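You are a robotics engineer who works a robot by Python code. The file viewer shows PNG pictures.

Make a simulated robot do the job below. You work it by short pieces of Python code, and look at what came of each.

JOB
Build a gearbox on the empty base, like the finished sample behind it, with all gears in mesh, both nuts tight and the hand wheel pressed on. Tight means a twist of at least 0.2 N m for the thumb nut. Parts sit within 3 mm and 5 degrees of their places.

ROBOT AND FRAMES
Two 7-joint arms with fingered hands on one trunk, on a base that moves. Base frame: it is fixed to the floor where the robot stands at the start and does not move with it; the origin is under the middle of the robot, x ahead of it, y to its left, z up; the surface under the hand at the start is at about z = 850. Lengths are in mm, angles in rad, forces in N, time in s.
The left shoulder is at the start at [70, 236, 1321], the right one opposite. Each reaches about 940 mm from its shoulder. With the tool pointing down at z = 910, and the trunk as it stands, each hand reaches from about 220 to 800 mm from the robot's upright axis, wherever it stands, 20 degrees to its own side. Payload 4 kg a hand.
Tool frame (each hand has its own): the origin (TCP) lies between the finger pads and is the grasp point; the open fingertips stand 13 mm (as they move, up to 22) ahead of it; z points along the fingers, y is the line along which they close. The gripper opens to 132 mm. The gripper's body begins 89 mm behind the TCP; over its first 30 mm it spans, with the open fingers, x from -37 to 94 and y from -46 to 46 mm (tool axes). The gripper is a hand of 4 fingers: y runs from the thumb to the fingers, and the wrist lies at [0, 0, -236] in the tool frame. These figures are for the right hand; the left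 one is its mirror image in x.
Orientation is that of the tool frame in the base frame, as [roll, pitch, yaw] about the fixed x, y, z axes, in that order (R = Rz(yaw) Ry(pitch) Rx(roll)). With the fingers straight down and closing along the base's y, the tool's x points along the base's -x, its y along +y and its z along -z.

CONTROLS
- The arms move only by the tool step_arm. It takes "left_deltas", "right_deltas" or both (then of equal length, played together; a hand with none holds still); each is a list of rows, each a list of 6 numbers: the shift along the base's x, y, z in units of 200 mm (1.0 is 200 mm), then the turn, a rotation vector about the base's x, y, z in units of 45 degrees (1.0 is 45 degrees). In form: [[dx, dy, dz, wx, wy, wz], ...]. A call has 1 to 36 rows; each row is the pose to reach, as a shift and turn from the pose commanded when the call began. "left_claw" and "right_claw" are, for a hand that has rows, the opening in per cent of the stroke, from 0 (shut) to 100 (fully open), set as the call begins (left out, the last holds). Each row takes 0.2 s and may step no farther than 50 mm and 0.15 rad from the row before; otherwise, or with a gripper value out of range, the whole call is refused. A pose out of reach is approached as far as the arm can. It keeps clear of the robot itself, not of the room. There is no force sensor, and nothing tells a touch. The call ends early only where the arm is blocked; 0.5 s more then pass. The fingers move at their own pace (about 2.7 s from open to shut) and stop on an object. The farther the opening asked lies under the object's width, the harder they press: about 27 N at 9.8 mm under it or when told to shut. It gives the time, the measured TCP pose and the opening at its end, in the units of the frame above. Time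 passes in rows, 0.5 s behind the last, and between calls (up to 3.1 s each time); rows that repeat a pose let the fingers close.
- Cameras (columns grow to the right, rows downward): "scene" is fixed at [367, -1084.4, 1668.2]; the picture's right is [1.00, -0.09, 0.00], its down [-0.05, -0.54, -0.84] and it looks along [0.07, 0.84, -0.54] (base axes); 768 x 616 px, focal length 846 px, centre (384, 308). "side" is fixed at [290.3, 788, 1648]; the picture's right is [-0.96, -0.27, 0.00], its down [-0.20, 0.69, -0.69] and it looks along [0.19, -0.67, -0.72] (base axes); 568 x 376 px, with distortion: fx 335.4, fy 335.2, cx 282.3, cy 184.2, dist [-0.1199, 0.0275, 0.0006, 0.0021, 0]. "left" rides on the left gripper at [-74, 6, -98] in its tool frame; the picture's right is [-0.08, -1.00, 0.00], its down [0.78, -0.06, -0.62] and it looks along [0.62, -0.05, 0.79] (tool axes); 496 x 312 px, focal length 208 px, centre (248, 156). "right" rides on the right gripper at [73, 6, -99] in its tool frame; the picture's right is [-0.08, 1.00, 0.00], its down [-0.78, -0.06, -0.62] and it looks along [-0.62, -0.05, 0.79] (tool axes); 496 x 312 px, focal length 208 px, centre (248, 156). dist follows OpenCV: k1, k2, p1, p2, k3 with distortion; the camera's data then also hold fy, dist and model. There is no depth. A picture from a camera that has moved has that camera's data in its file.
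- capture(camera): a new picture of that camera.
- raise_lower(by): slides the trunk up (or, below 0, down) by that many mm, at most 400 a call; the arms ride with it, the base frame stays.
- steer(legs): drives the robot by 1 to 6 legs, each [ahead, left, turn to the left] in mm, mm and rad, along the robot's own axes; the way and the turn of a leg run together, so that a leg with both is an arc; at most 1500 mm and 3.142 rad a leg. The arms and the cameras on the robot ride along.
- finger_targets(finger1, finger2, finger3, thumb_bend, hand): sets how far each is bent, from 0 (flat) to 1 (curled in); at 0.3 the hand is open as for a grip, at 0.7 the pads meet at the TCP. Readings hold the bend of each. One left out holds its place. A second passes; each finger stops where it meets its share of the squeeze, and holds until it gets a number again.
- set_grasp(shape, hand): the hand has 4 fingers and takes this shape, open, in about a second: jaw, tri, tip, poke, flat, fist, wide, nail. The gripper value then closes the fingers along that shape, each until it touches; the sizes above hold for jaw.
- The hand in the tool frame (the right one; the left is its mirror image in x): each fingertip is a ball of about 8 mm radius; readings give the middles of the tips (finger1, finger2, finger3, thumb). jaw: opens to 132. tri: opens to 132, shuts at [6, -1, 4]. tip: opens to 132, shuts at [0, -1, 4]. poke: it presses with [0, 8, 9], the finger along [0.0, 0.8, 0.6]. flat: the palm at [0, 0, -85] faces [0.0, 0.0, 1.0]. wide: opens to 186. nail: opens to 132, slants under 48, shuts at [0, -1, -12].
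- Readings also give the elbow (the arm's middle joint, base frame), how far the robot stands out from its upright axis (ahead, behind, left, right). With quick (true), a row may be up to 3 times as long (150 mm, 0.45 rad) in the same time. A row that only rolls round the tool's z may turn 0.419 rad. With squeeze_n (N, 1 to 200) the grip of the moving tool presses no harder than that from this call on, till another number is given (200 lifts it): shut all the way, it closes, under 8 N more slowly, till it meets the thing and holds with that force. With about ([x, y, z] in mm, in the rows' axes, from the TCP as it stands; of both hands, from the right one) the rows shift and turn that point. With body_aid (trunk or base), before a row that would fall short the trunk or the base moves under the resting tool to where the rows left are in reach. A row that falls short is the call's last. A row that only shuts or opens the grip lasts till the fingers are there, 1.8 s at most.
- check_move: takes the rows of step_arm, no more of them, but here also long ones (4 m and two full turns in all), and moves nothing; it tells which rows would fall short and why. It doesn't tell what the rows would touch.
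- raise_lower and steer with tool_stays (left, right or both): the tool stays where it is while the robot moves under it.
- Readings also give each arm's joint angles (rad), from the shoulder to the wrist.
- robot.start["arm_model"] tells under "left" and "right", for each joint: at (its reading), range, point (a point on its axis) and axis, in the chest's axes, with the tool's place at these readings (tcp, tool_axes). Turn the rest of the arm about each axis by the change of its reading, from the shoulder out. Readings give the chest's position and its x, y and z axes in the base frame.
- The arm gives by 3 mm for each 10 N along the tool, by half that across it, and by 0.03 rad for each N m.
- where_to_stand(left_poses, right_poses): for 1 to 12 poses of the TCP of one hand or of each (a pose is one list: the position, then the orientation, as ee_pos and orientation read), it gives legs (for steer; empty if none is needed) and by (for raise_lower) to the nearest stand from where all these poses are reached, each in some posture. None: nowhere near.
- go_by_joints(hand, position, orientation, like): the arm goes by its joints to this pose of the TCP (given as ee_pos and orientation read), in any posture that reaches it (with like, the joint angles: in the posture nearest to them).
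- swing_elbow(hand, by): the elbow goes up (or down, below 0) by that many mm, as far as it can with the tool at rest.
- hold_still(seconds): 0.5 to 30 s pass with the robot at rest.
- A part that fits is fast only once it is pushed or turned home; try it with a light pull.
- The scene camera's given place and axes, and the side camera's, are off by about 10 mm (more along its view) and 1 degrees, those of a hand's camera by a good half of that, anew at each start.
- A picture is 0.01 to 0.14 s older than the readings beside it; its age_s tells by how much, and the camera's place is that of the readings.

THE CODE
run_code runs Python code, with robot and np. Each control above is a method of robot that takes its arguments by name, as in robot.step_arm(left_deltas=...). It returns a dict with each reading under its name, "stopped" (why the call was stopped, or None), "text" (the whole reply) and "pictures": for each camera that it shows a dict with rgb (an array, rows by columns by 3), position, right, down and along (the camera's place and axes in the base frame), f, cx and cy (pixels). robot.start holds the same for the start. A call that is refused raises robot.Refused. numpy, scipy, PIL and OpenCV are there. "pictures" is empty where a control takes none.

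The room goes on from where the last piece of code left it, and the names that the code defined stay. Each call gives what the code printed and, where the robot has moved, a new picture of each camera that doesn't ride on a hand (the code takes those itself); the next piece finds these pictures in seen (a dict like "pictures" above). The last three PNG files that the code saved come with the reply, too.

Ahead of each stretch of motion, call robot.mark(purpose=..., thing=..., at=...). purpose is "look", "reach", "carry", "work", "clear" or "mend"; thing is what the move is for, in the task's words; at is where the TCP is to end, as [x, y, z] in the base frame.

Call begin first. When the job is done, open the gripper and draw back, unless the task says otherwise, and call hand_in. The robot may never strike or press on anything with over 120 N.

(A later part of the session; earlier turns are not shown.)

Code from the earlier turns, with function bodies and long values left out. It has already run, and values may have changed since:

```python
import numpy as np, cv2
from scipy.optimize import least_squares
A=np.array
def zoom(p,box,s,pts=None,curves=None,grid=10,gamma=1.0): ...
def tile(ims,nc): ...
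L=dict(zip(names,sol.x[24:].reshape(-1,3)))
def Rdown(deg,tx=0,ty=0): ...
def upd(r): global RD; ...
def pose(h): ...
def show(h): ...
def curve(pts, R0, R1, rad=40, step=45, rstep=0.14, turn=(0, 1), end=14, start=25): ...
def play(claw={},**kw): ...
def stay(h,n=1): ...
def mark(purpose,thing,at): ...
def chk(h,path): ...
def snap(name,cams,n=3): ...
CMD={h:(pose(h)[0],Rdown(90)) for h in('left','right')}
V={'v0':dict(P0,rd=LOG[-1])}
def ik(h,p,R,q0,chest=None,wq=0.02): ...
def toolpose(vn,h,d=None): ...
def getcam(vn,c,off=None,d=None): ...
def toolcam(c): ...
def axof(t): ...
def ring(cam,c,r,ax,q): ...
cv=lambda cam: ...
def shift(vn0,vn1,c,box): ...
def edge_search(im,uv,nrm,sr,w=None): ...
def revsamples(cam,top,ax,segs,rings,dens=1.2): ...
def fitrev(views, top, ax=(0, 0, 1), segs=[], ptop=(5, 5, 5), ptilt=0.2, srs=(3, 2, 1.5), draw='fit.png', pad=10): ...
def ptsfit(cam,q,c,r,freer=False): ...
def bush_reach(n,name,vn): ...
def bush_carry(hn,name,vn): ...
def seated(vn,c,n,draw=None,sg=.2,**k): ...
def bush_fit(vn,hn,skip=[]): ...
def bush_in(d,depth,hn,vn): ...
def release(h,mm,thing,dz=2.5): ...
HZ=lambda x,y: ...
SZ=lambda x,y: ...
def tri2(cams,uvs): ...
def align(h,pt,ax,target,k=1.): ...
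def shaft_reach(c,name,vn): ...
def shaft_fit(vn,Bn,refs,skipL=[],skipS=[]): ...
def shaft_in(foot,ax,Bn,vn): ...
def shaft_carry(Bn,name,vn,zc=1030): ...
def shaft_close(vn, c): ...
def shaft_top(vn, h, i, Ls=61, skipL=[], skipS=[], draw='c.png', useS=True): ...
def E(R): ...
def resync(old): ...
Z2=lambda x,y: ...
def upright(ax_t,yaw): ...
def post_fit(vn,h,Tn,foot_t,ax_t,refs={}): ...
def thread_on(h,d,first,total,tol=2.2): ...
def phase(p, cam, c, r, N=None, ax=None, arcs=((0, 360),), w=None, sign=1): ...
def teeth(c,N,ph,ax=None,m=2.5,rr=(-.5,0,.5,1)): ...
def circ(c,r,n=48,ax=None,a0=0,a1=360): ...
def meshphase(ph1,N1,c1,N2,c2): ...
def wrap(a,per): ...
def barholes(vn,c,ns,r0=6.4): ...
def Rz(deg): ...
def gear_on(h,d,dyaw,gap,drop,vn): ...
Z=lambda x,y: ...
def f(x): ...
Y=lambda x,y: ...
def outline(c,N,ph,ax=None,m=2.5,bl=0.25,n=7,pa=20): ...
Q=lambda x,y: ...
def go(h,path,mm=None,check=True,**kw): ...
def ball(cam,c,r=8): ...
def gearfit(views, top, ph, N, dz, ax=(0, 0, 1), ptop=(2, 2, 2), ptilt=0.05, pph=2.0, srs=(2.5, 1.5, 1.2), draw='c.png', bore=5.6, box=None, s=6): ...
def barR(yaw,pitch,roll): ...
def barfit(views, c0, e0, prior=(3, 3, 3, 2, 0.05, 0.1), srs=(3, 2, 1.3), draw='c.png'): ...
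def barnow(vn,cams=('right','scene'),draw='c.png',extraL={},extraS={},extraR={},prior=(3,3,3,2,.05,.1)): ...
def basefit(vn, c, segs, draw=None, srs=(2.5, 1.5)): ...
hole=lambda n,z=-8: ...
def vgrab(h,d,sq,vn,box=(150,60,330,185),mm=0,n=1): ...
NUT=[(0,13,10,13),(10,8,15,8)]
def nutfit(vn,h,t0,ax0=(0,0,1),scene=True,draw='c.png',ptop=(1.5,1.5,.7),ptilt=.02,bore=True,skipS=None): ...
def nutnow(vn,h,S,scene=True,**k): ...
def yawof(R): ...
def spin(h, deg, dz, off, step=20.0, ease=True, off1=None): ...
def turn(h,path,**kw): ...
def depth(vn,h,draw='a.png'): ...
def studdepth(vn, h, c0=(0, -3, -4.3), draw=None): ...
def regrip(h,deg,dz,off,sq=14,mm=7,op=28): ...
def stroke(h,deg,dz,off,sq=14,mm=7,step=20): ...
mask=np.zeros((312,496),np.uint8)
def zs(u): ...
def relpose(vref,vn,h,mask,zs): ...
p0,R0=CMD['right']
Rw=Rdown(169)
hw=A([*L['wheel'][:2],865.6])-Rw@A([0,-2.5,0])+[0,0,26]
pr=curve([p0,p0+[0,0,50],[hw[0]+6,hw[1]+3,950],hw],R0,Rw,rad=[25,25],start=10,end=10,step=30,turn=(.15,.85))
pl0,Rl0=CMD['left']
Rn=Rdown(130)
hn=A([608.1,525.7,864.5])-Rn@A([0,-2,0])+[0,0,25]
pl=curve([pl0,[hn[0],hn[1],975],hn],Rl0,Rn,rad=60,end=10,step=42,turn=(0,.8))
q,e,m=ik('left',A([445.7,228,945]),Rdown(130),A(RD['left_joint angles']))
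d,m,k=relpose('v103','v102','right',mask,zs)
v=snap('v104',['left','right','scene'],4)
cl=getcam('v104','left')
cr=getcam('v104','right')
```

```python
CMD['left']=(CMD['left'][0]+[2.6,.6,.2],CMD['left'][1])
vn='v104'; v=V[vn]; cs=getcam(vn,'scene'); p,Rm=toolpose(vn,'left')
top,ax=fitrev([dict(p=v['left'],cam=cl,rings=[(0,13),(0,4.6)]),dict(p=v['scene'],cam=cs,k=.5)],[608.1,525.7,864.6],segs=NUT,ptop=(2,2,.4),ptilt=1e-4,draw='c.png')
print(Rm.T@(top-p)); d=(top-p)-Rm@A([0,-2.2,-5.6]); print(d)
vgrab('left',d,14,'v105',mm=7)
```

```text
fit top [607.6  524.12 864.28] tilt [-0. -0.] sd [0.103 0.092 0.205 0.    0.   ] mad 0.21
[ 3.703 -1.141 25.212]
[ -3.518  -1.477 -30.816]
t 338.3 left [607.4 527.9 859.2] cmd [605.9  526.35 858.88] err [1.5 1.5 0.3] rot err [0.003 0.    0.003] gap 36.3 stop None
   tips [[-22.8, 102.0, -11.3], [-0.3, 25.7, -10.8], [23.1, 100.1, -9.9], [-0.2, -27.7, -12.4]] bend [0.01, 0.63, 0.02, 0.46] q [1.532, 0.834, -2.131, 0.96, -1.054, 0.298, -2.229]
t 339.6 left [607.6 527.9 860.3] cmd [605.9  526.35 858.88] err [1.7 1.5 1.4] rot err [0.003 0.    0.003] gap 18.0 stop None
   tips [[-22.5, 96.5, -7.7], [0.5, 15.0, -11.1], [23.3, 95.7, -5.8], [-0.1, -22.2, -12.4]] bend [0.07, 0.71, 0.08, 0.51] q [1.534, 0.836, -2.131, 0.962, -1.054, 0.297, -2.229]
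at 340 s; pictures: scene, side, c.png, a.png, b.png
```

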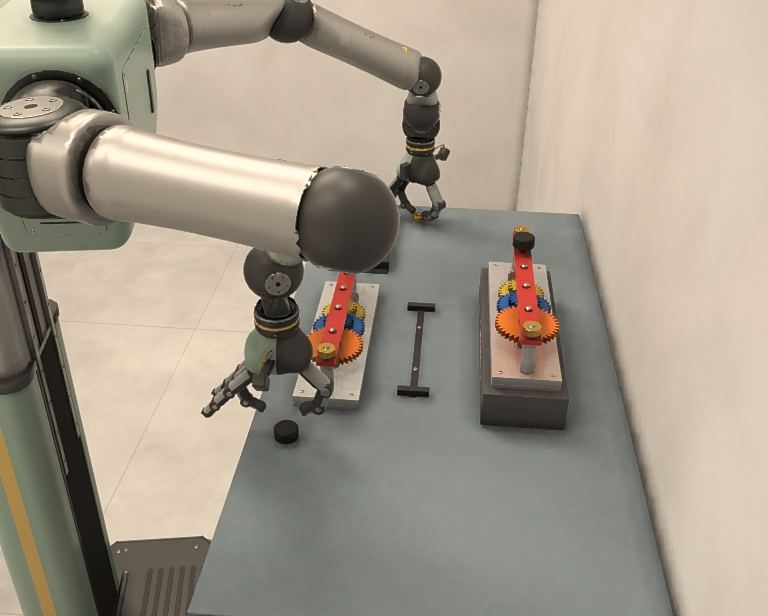

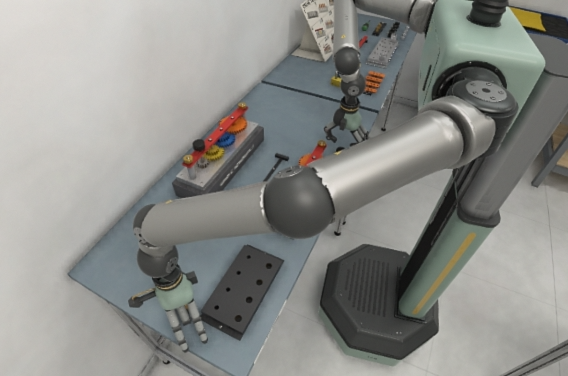

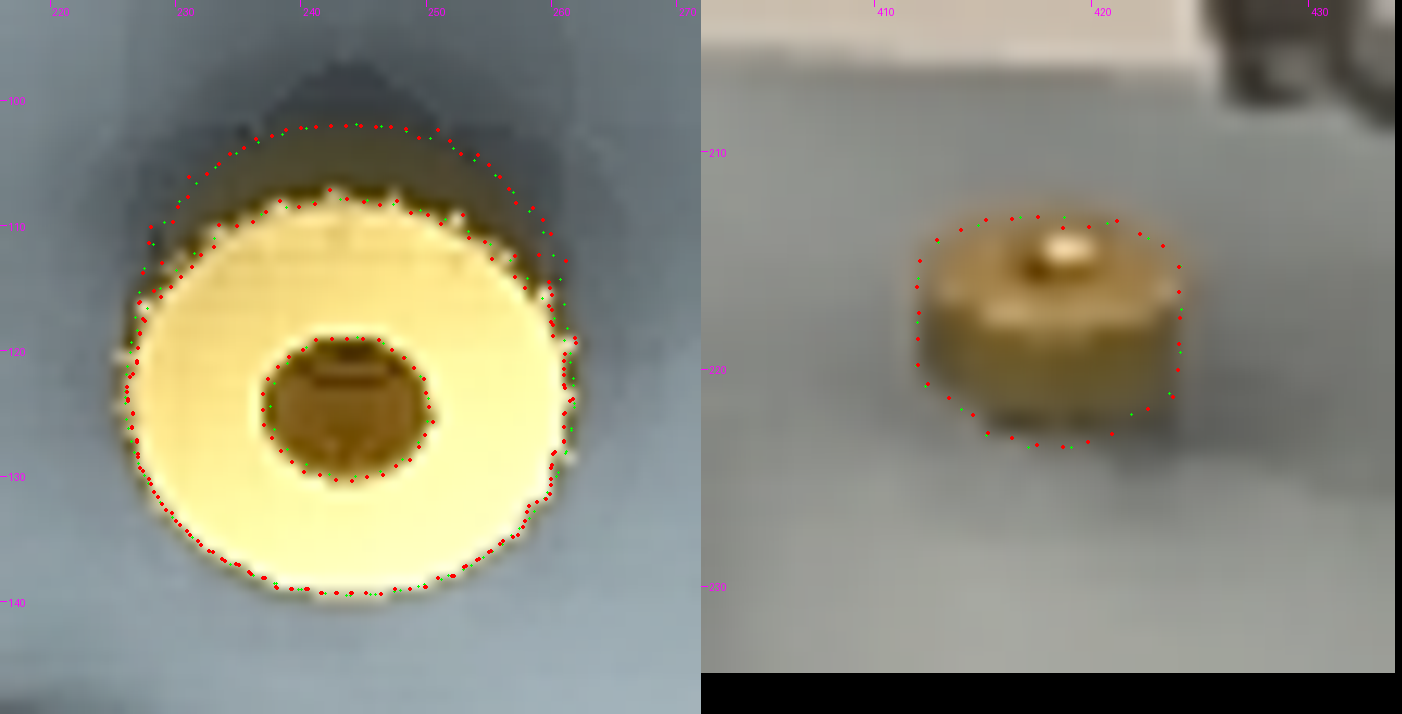

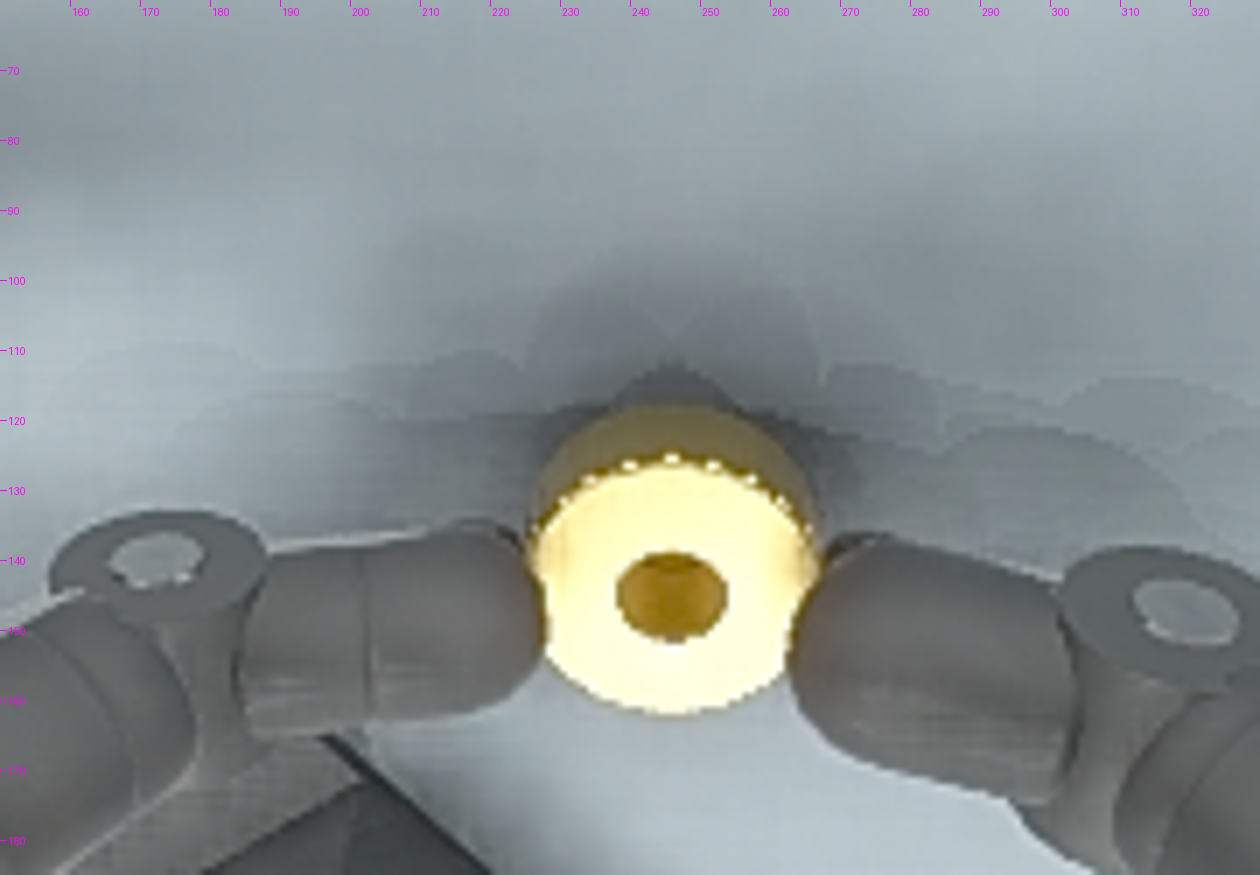

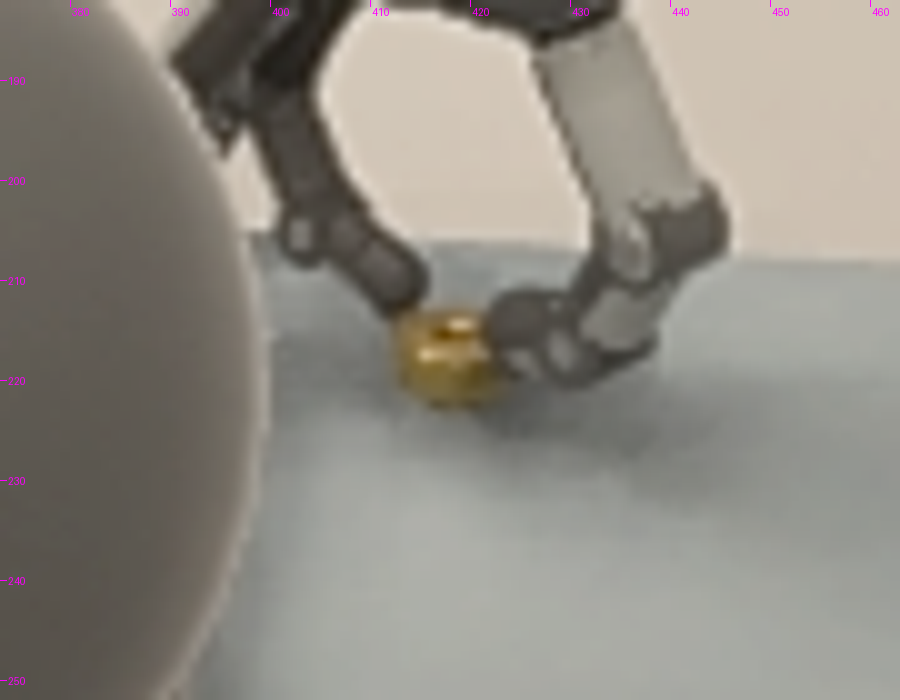

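```python
ims=[]
for vn in('v86','v101','v92'):
    cs=getcam(vn,'scene'); p,Rm=toolpose(vn,'right'); u=cs.proj(p); G=[]
    for y in range(-70,71,10): G.append(cs.proj(p+A([[0,y,z] for z in np.arange(-60,1,2.)])@Rm.T))
    for z in range(-60,1,10): G.append(cs.proj(p+A([[0,y,z] for y in np.arange(-70,71,2.)])@Rm.T))
    im=zoom(V[vn]['scene'],(u[0]-58,u[1]-42,u[0]+58,u[1]+14),12.5,gamma=.6,curves=G,grid=0); im.save({'v86':'a.png','v101':'b.png','v92':'c.png'}[vn])
```

```text
at 340 s; pictures: a.png, b.png, c.png
```

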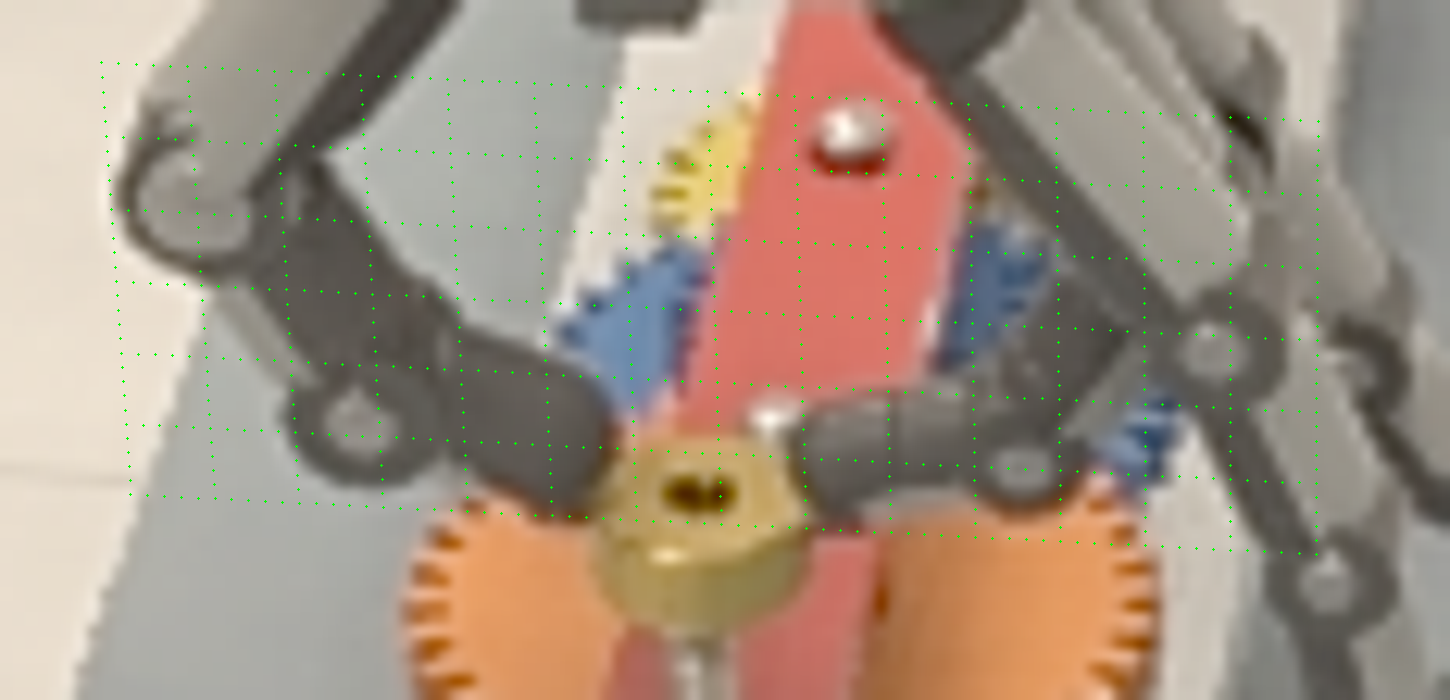

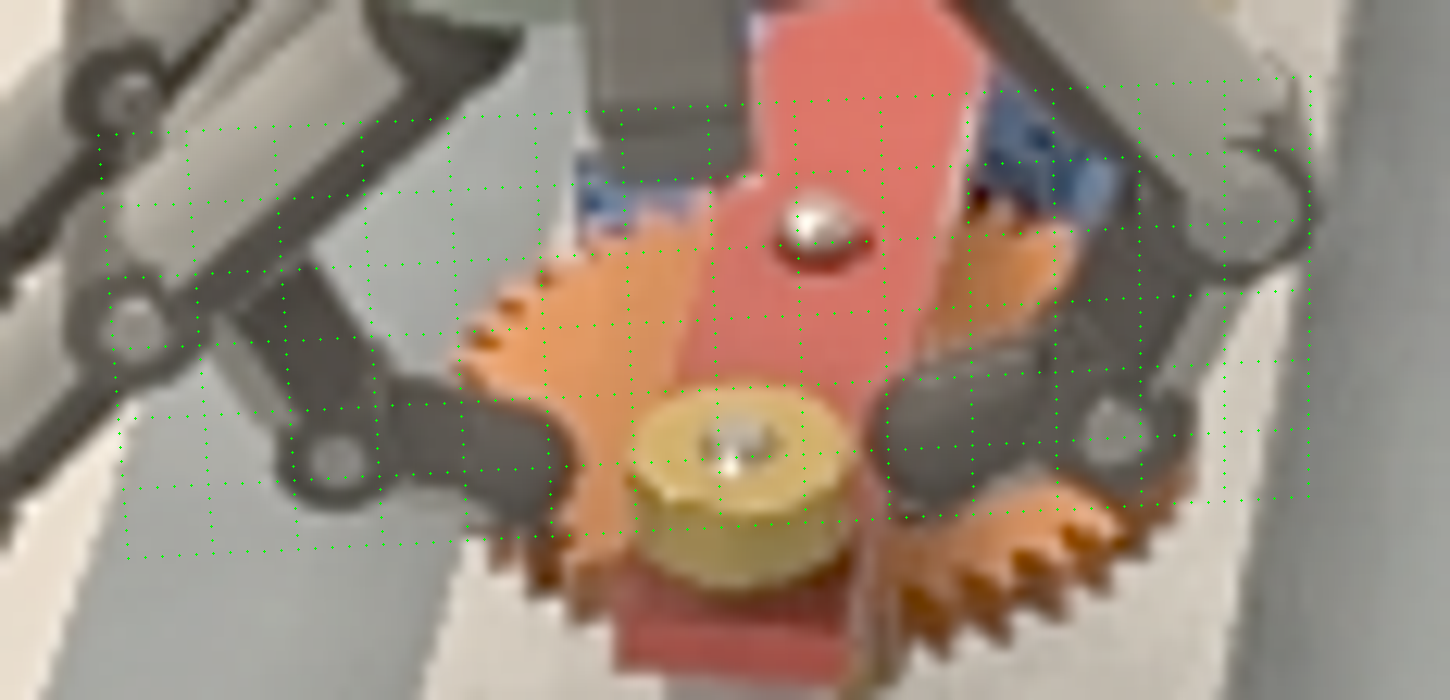

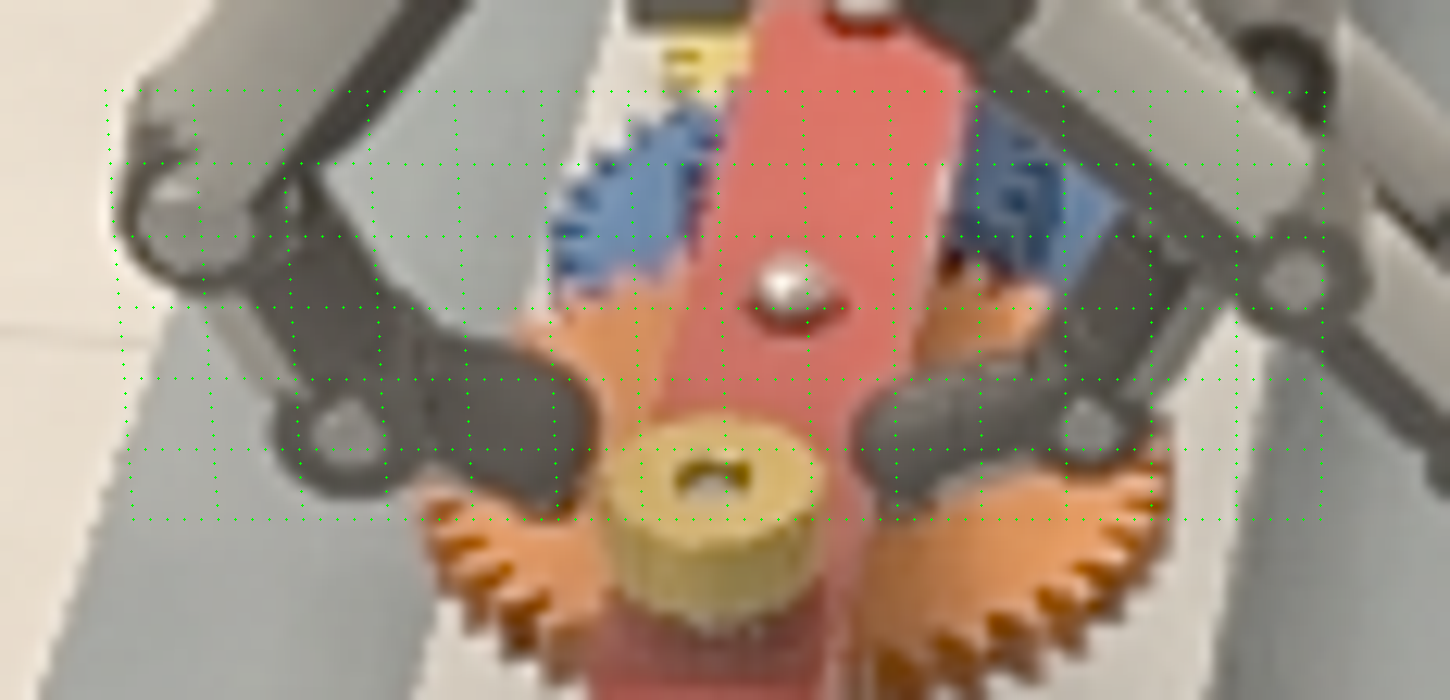

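```python
vn='v105'; p,Rm=toolpose(vn,'left')
top,ax=nutfit(vn,'left',p+Rm@A([1,-3,-4.3]),scene=False,ptop=(2,2,.4),ptilt=.01); top_t=Rm.T@(top-p); ax_t=Rm.T@ax; foot_t=top_t-15*ax_t; print(top_t,ax_t)
SL=A([445.75,227.95,951.7]); p0,R0=CMD['left']; Rc=Rdown(222); hv=SL+[0,0,5]-Rc@foot_t-[.8,.6,.2]
path=curve([p0,p0+[0,0,110],[hv[0],hv[1],1000],hv],R0,Rc,rad=[50,24],start=8,end=7,step=42,rstep=.145,turn=(.2,.92))
print(len(path),[(q.round(0).tolist(),round(yawof(R))) for q,R in path])
for yl in(25,15,5): print(yl,chk('left',path+[(hv-[0,0,20],Rdown(y)) for y in (170,110,60,yl)])[:150])
mark('carry','left thumb nut',hv-[0,0,18]); go('left',path)
v=snap('v106',['left','scene','side'],4); cl=getcam('v106','left')
zoom(v['left'],(0,0,496,312),3,grid=20,pts=[cl.proj(x) for x in(SL,L['cNL'],L['cFL'],L['T1'],L['T2'])]).save('a.png')
```

```text
fit top [608.73 525.58 865.03] tilt [-0.006 -0.003] sd [0.134 0.132 0.259 0.007 0.008] mad 0.19
[ 0.62  -2.495 -4.733] [ 0.004  0.004 -1.   ]
17 [([606.0, 526.0, 870.0], 130), ([606.0, 526.0, 893.0], 130), ([605.0, 526.0, 932.0], 130), ([598.0, 512.0, 962.0], 134), ([585.0, 488.0, 973.0], 143), ([571.0, 462.0, 976.0], 151), ([557.0, 437.0, 978.0], 159), ([543.0, 411.0, 981.0], 167), ([529.0, 385.0, 983.0], 175), ([515.0, 360.0, 986.0], 183), ([501.0, 334.0, 989.0], 191), ([488.0, 309.0, 991.0], 200), ([474.0, 283.0, 994.0], 208), ([460.0, 257.0, 997.0], 216), ([446.0, 232.0, 994.0], 222), ([443.0, 226.0, 977.0], 222), ([443.0, 226.0, 967.0], 222)]
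25 every row is in reach
left fingertips at the last pose, as now bent (base frame): [[541.0, 246.0, 955.0], [457.0, 233.0, 958.0], [521.0, 288.0, 953.0]
15 every row is in reach
left fingertips at the last pose, as now bent (base frame): [[543.0, 229.0, 955.0], [458.0, 230.0, 958.0], [530.0, 273.0, 953.0]
5 left hand would fall short: row 21 (row 21: joint 3, 7 at its end (1 is at the shoulder); short by 1.0 mm and 0.209 rad; another posture of the arm re
t 343.5 left [442.1 224.9 967.5] cmd [442.67 226.05 966.77] err [-0.6 -1.2  0.7] rot err [0.001 0.005 0.002] gap 15.0 stop None
   tips [[-23.3, 81.6, 2.4], [0.5, 15.0, -11.1], [23.4, 79.2, 2.5], [0.3, -21.9, -11.2]] bend [0.22, 0.72, 0.24, 0.52] q [1.848, 0.799, -2.058, 2.185, -1.229, -0.002, 0.501]
at 343 s; pictures: scene, side, c.png, a.png
```

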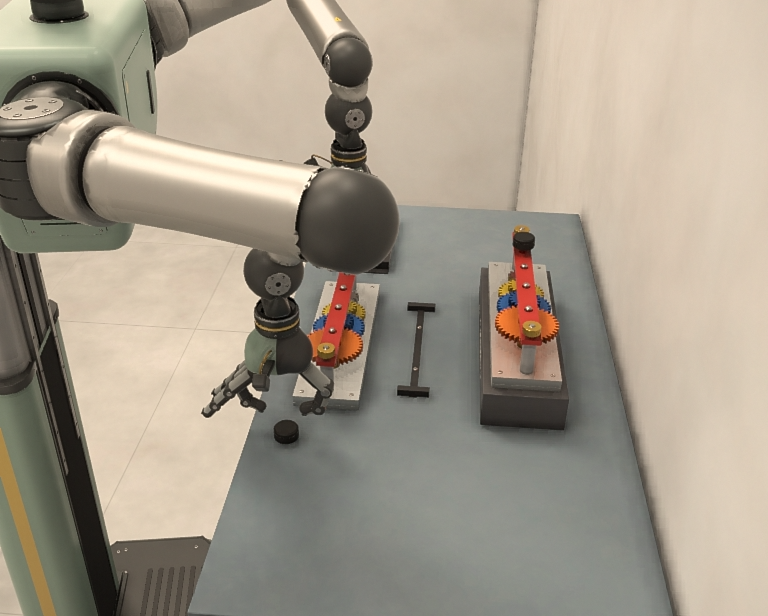

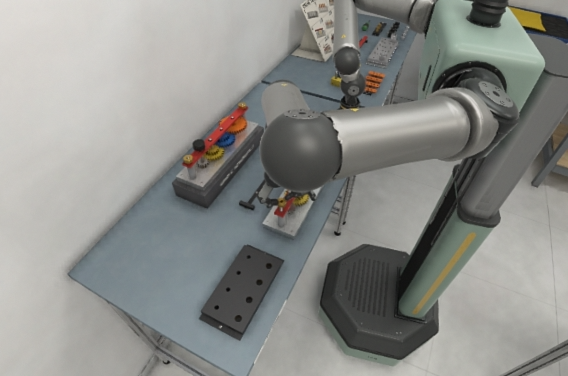

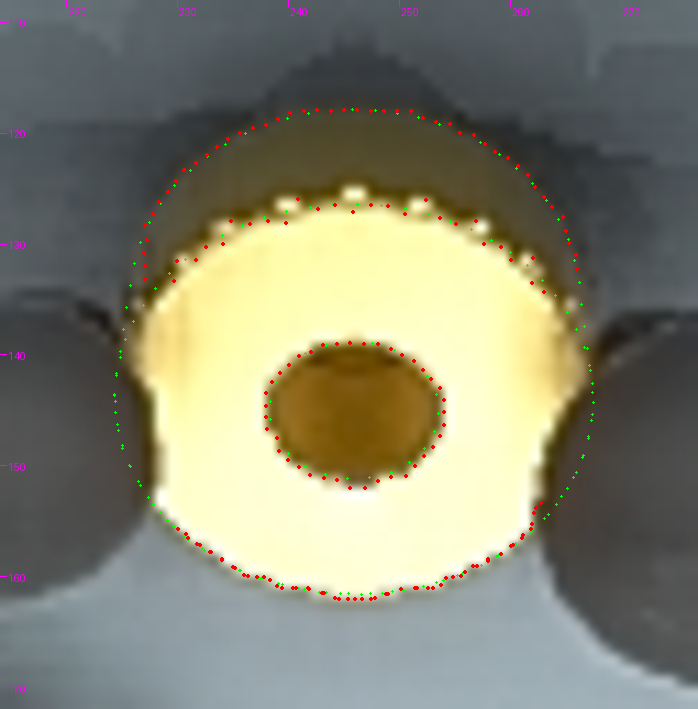

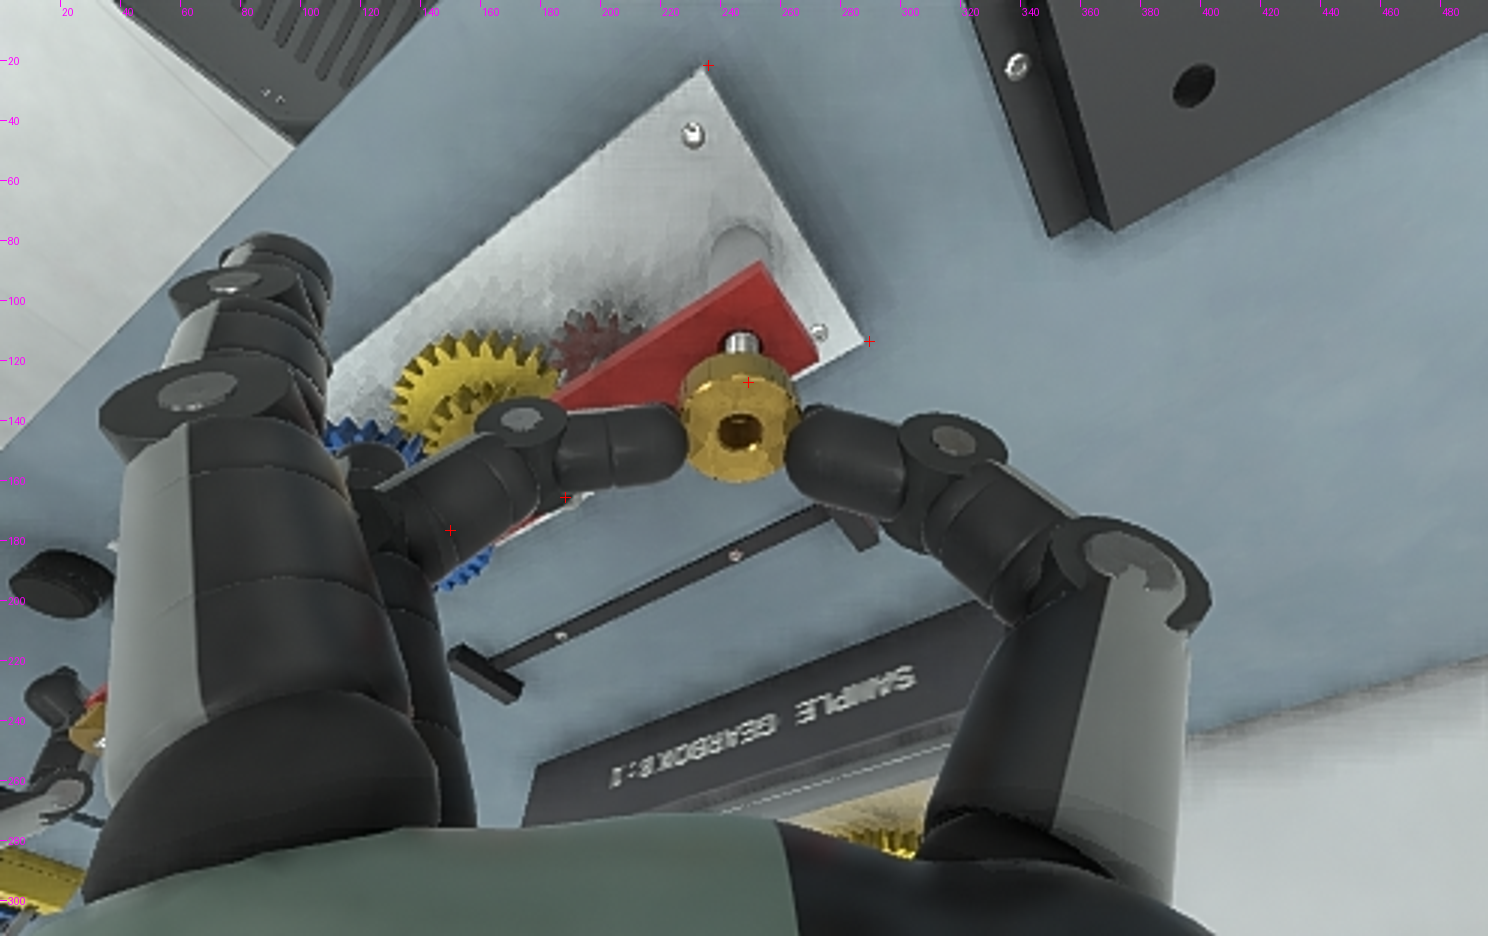

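```python
vn='v106'; v=V[vn]
basefit(vn,'left',[('cNL','cNR',.005,.5),('cNL','cFL',.02,.98),('cFL','cFR',.005,.07)],'a.png',srs=(3,2,1.5))
cl=getcam(vn,'left'); p,Rm=toolpose(vn,'left')
top,ax=nutfit(vn,'left',p+Rm@top_t,ax0=Rm@ax_t,scene=False,ptop=(2,2,.4),ptilt=.01); foot=top-15*ax
print('in tool',Rm.T@(top-p),'foot-SL',foot-SL)
zoom(v['left'],(215,80,285,170),12,gamma=.7,curves=[cl.proj(circ(A([*SL[:2],933.7]),5.3,60)),cl.proj(circ(A([*SL[:2],933.7]),4,60)),cl.proj(circ(A([*SL[:2],942]),4,60))]).save('b.png')
```

```text
v106 left d [0.57 1.34 0.15] [ 0.5 -0.3 -0.8] mad 0.17 101
fit top [444.85 227.99 971.95] tilt [0.014 0.006] sd [0.13  0.133 0.265 0.007 0.007] mad 0.23
in tool [ 0.144 -2.784 -4.312] foot-SL [-1.107 -0.045  5.251]
at 343 s; pictures: a.png, c.png, b.png
```

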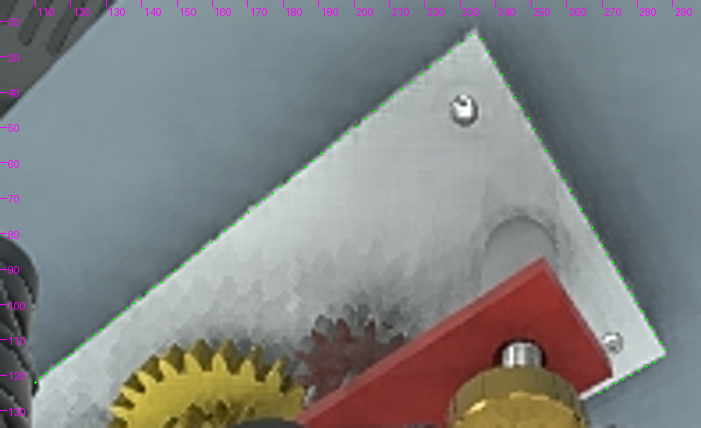

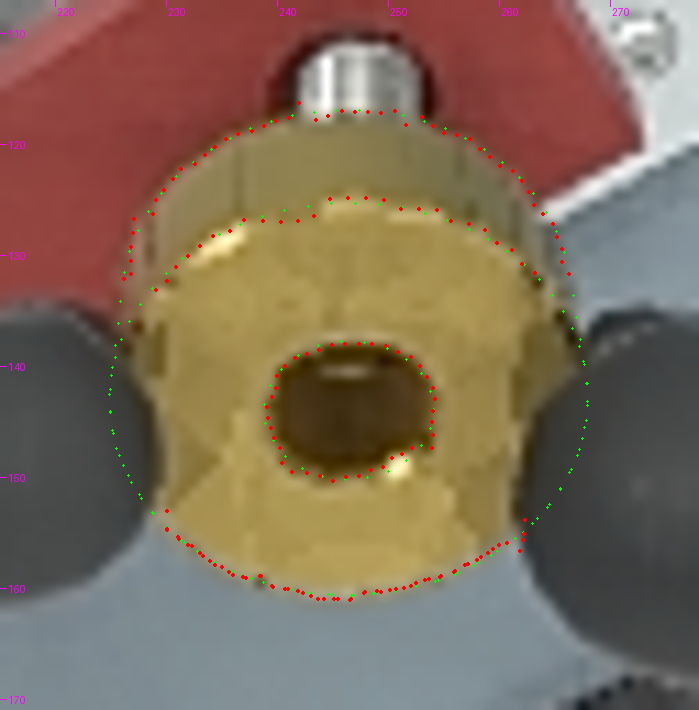

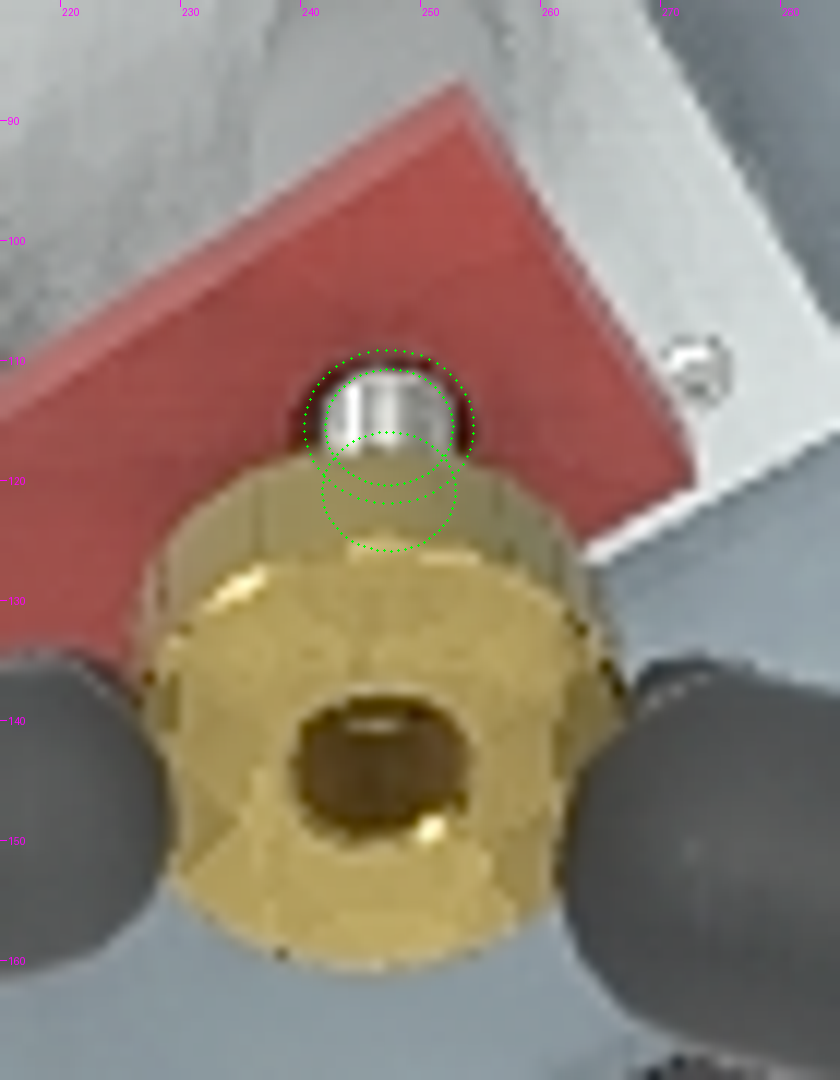

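```python
p0,R0=CMD['left']; q=p0+[.9,0,0]
go('left',[(q-[0,0,z],R0) for z in(2.5,5,7.5,10.5)])
if (pose('left')[0]-CMD['left'][0])[2]<2.6: go('left',[(q-[0,0,z],R0) for z in(14,17,19.3)])
snap('v107',['left','scene'],3); studdepth('v107','left',c0=(0,-2.8,-4.3)).save('a.png')
```

```text
t 344.7 left [443.2 226.5 957.4] cmd [443.57 226.05 956.27] err [-0.4  0.4  1.1] rot err [0.001 0.005 0.002] gap 15.0 stop None
   tips [[-23.3, 81.6, 2.4], [0.5, 14.1, -11.3], [23.4, 79.2, 2.5], [0.3, -21.9, -11.2]] bend [0.22, 0.72, 0.24, 0.52] q [1.824, 0.792, -2.065, 2.171, -1.216, -0.023, 0.49]
t 345.5 left [444.4 226.1 950.3] cmd [443.57 226.05 947.47] err [0.8 0.  2.8] rot err [-0.001  0.004  0.002] gap 14.9 stop None
   tips [[-23.3, 81.6, 2.4], [0.1, 15.5, -9.4], [21.8, 77.3, 2.9], [0.3, -21.9, -11.2]] bend [0.22, 0.71, 0.27, 0.52] q [1.806, 0.791, -2.07, 2.162, -1.206, -0.042, 0.483]
v107 nut top over stud top 1.9 side 0.18 mad 0.11 66 nut [-0.38 -2.64 -4.3 ]
at 346 s; pictures: scene, side, a.png
```

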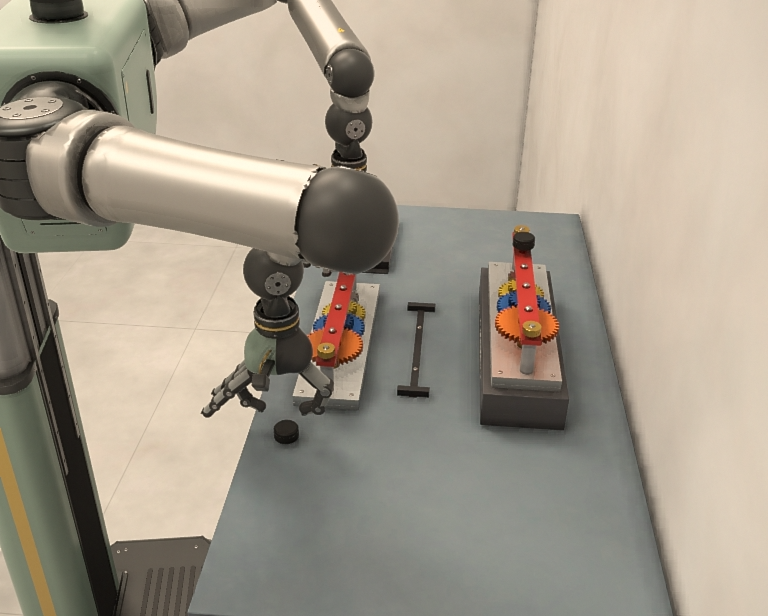

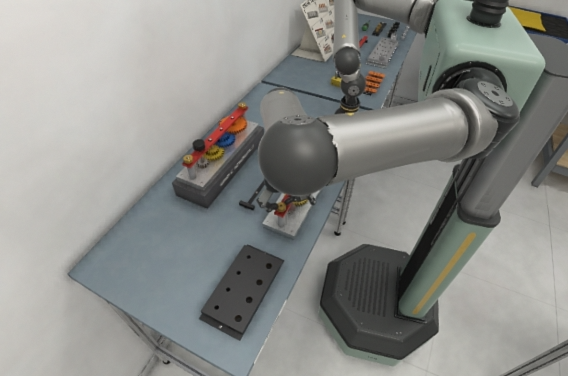

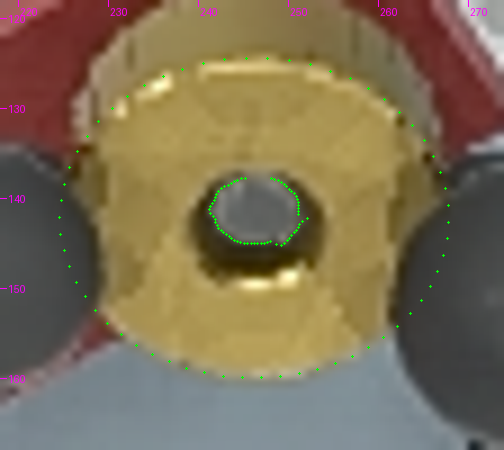

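```python
path=spin('left',-140,.2,(0,-2.7)); mark('work','left thumb nut',path[-1][0]); turn('left',path)
v=snap('v108',['left','scene'],3); studdepth('v108','left',c0=(0,-2.8,-4.3)); cl=getcam('v108','left'); p,Rm=toolpose('v108','left'); print(Rm.T@(L['T1']-p))
zoom(v['left'],(220,100,400,220),8,gamma=.6,pts=[cl.proj(L['T1'])]).save('a.png')
```

```text
t 347.5 left [447.3 230.1 949.9] cmd [445.96 230.54 947.67] err [ 1.3 -0.4  2.2] rot err [ 0.002  0.001 -0.003] gap 14.8 stop None
   tips [[-23.3, 81.6, 2.4], [0.1, 15.5, -9.4], [21.8, 77.3, 2.9], [0.3, -21.9, -11.2]] bend [0.22, 0.71, 0.27, 0.52] q [1.883, 0.768, -2.175, 2.162, -1.131, -0.024, -1.963]
v108 nut top over stud top 1.79 side -0.01 mad 0.09 72 nut [-0.39 -2.37 -4.3 ]
[  3.768 -56.694  -7.344]
at 347 s; pictures: scene, side, a.png
```

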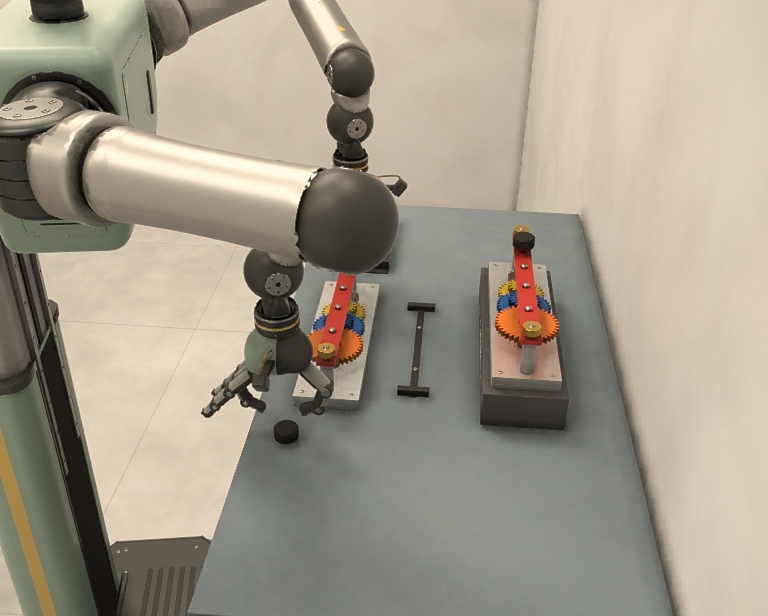

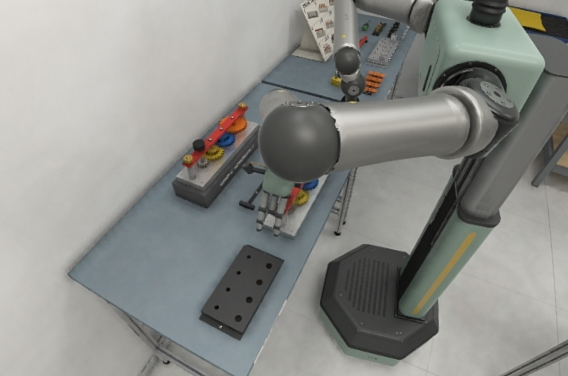

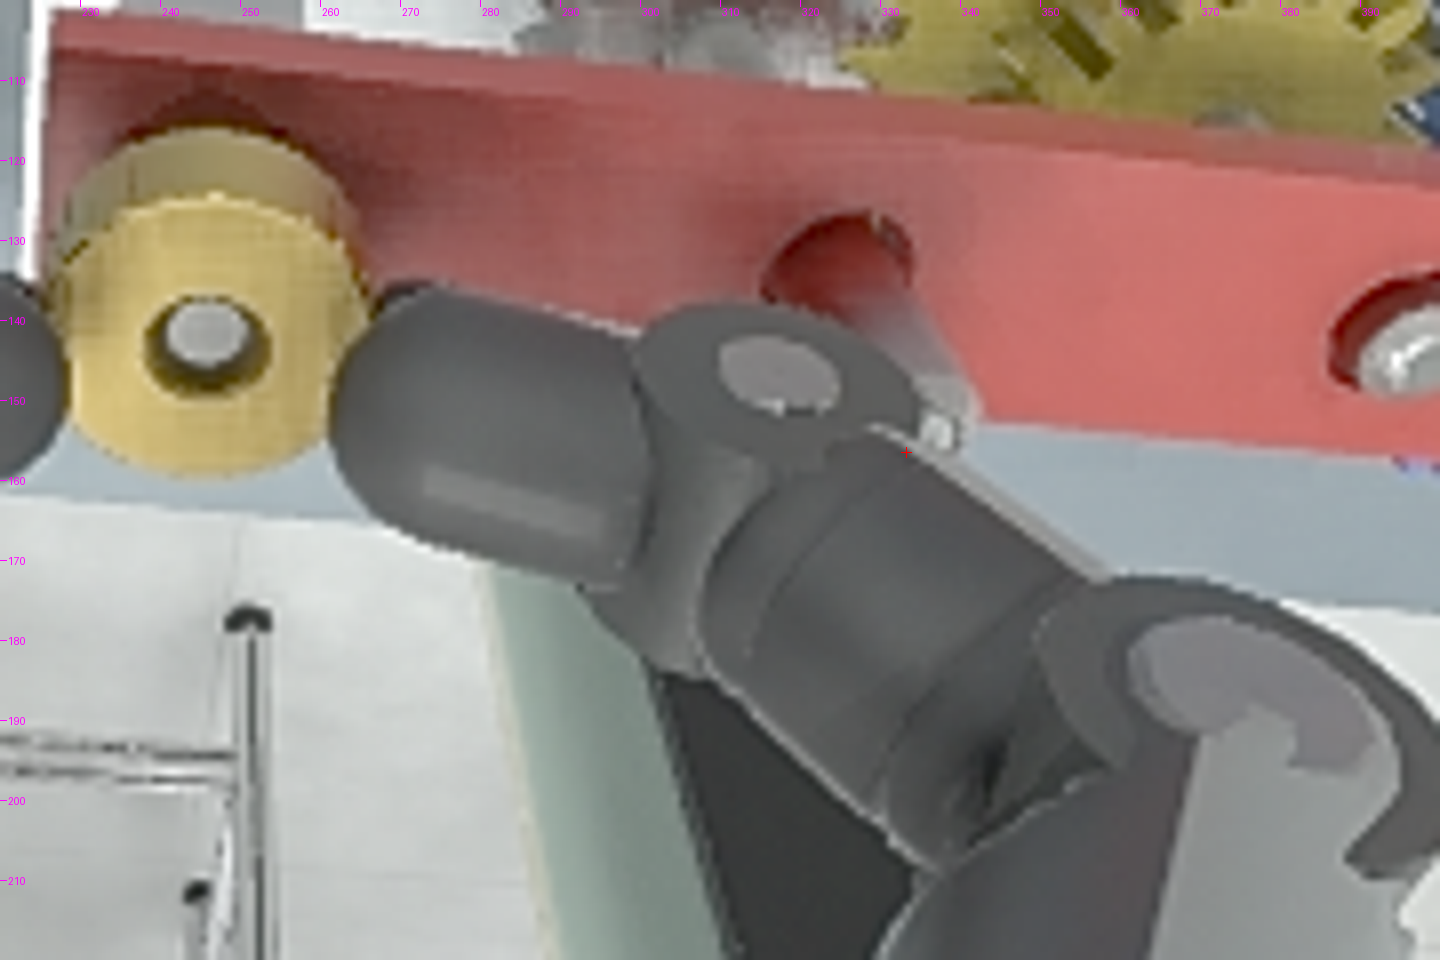

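```python
tc=toolcam('left'); Wp=lambda x,y:A([220+x/8,100+y/8])
def onx(uv,x): d=tc.ray(uv); return tc.t+d*((x-tc.t[0])/d[0])
for hw in(10,11.5,13):
    P=A([onx(Wp(*q),-hw) for q in[(635,345),(680,310),(740,301),(830,325),(890,365),(920,410),(655,420),(700,447),(790,467)]])[:,1:]
    so=least_squares(lambda x:np.linalg.norm(P-x[:2],axis=1)-x[2],[-42,-19,9]); cy,cz,r=so.x
    far=A([onx(Wp(*q),hw) for q in[(585,600),(630,655),(690,678)]])[:,1:]
    print(hw,so.x.round(1),np.abs(so.fun).max().round(2),'far',(np.linalg.norm(far-[cy,cz],axis=1)-r).round(1),'pin',onx(Wp(779,373),-hw-.5).round(1))
```

```text
10 [-39.1 -18.7   9.5] 0.51 far [-1.2 -1.1 -1.4] pin [-10.5 -39.7 -18.2]
11.5 [-38.2 -20.8   9.3] 0.5 far [-1.7 -4.3 -5.1] pin [-12.  -38.7 -20.4]
13 [-37.2 -23.    9.1] 0.48 far [-0.2 -5.8 -7.8] pin [-13.5 -37.7 -22.6]
at 347 s; pictures: none, as the robot has not moved
```

```python
turn('left',spin('left',-62,.3,(0,-2.6)))
v=snap('v109',['left','scene'],3); ims=[studdepth(n,'left',c0=(0,-2.8,-4.3)) for n in('v107','v108','v109')]; tile(ims,3).save('a.png')
```

```text
t 348.9 left [449.1 227.9 949.1] cmd [448.04 228.85 947.97] err [ 1.1 -0.9  1.1] rot err [-0.001  0.    -0.001] gap 14.8 stop None
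   tips [[-23.3, 81.6, 2.4], [0.1, 15.5, -9.4], [21.8, 77.3, 2.9], [0.7, -20.8, -12.3]] bend [0.23, 0.71, 0.27, 0.52] q [2.04, 0.667, -2.389, 2.169, -0.951, 0.03, -3.005]
v107 nut top over stud top 1.9 side 0.18 mad 0.11 66 nut [-0.38 -2.64 -4.3 ]
v108 nut top over stud top 1.79 side -0.01 mad 0.09 72 nut [-0.39 -2.37 -4.3 ]
v109 nut top over stud top 1.82 side -0.76 mad 0.09 68 nut [-0.14 -3.12 -4.3 ]
at 349 s; pictures: scene, side, a.png
```

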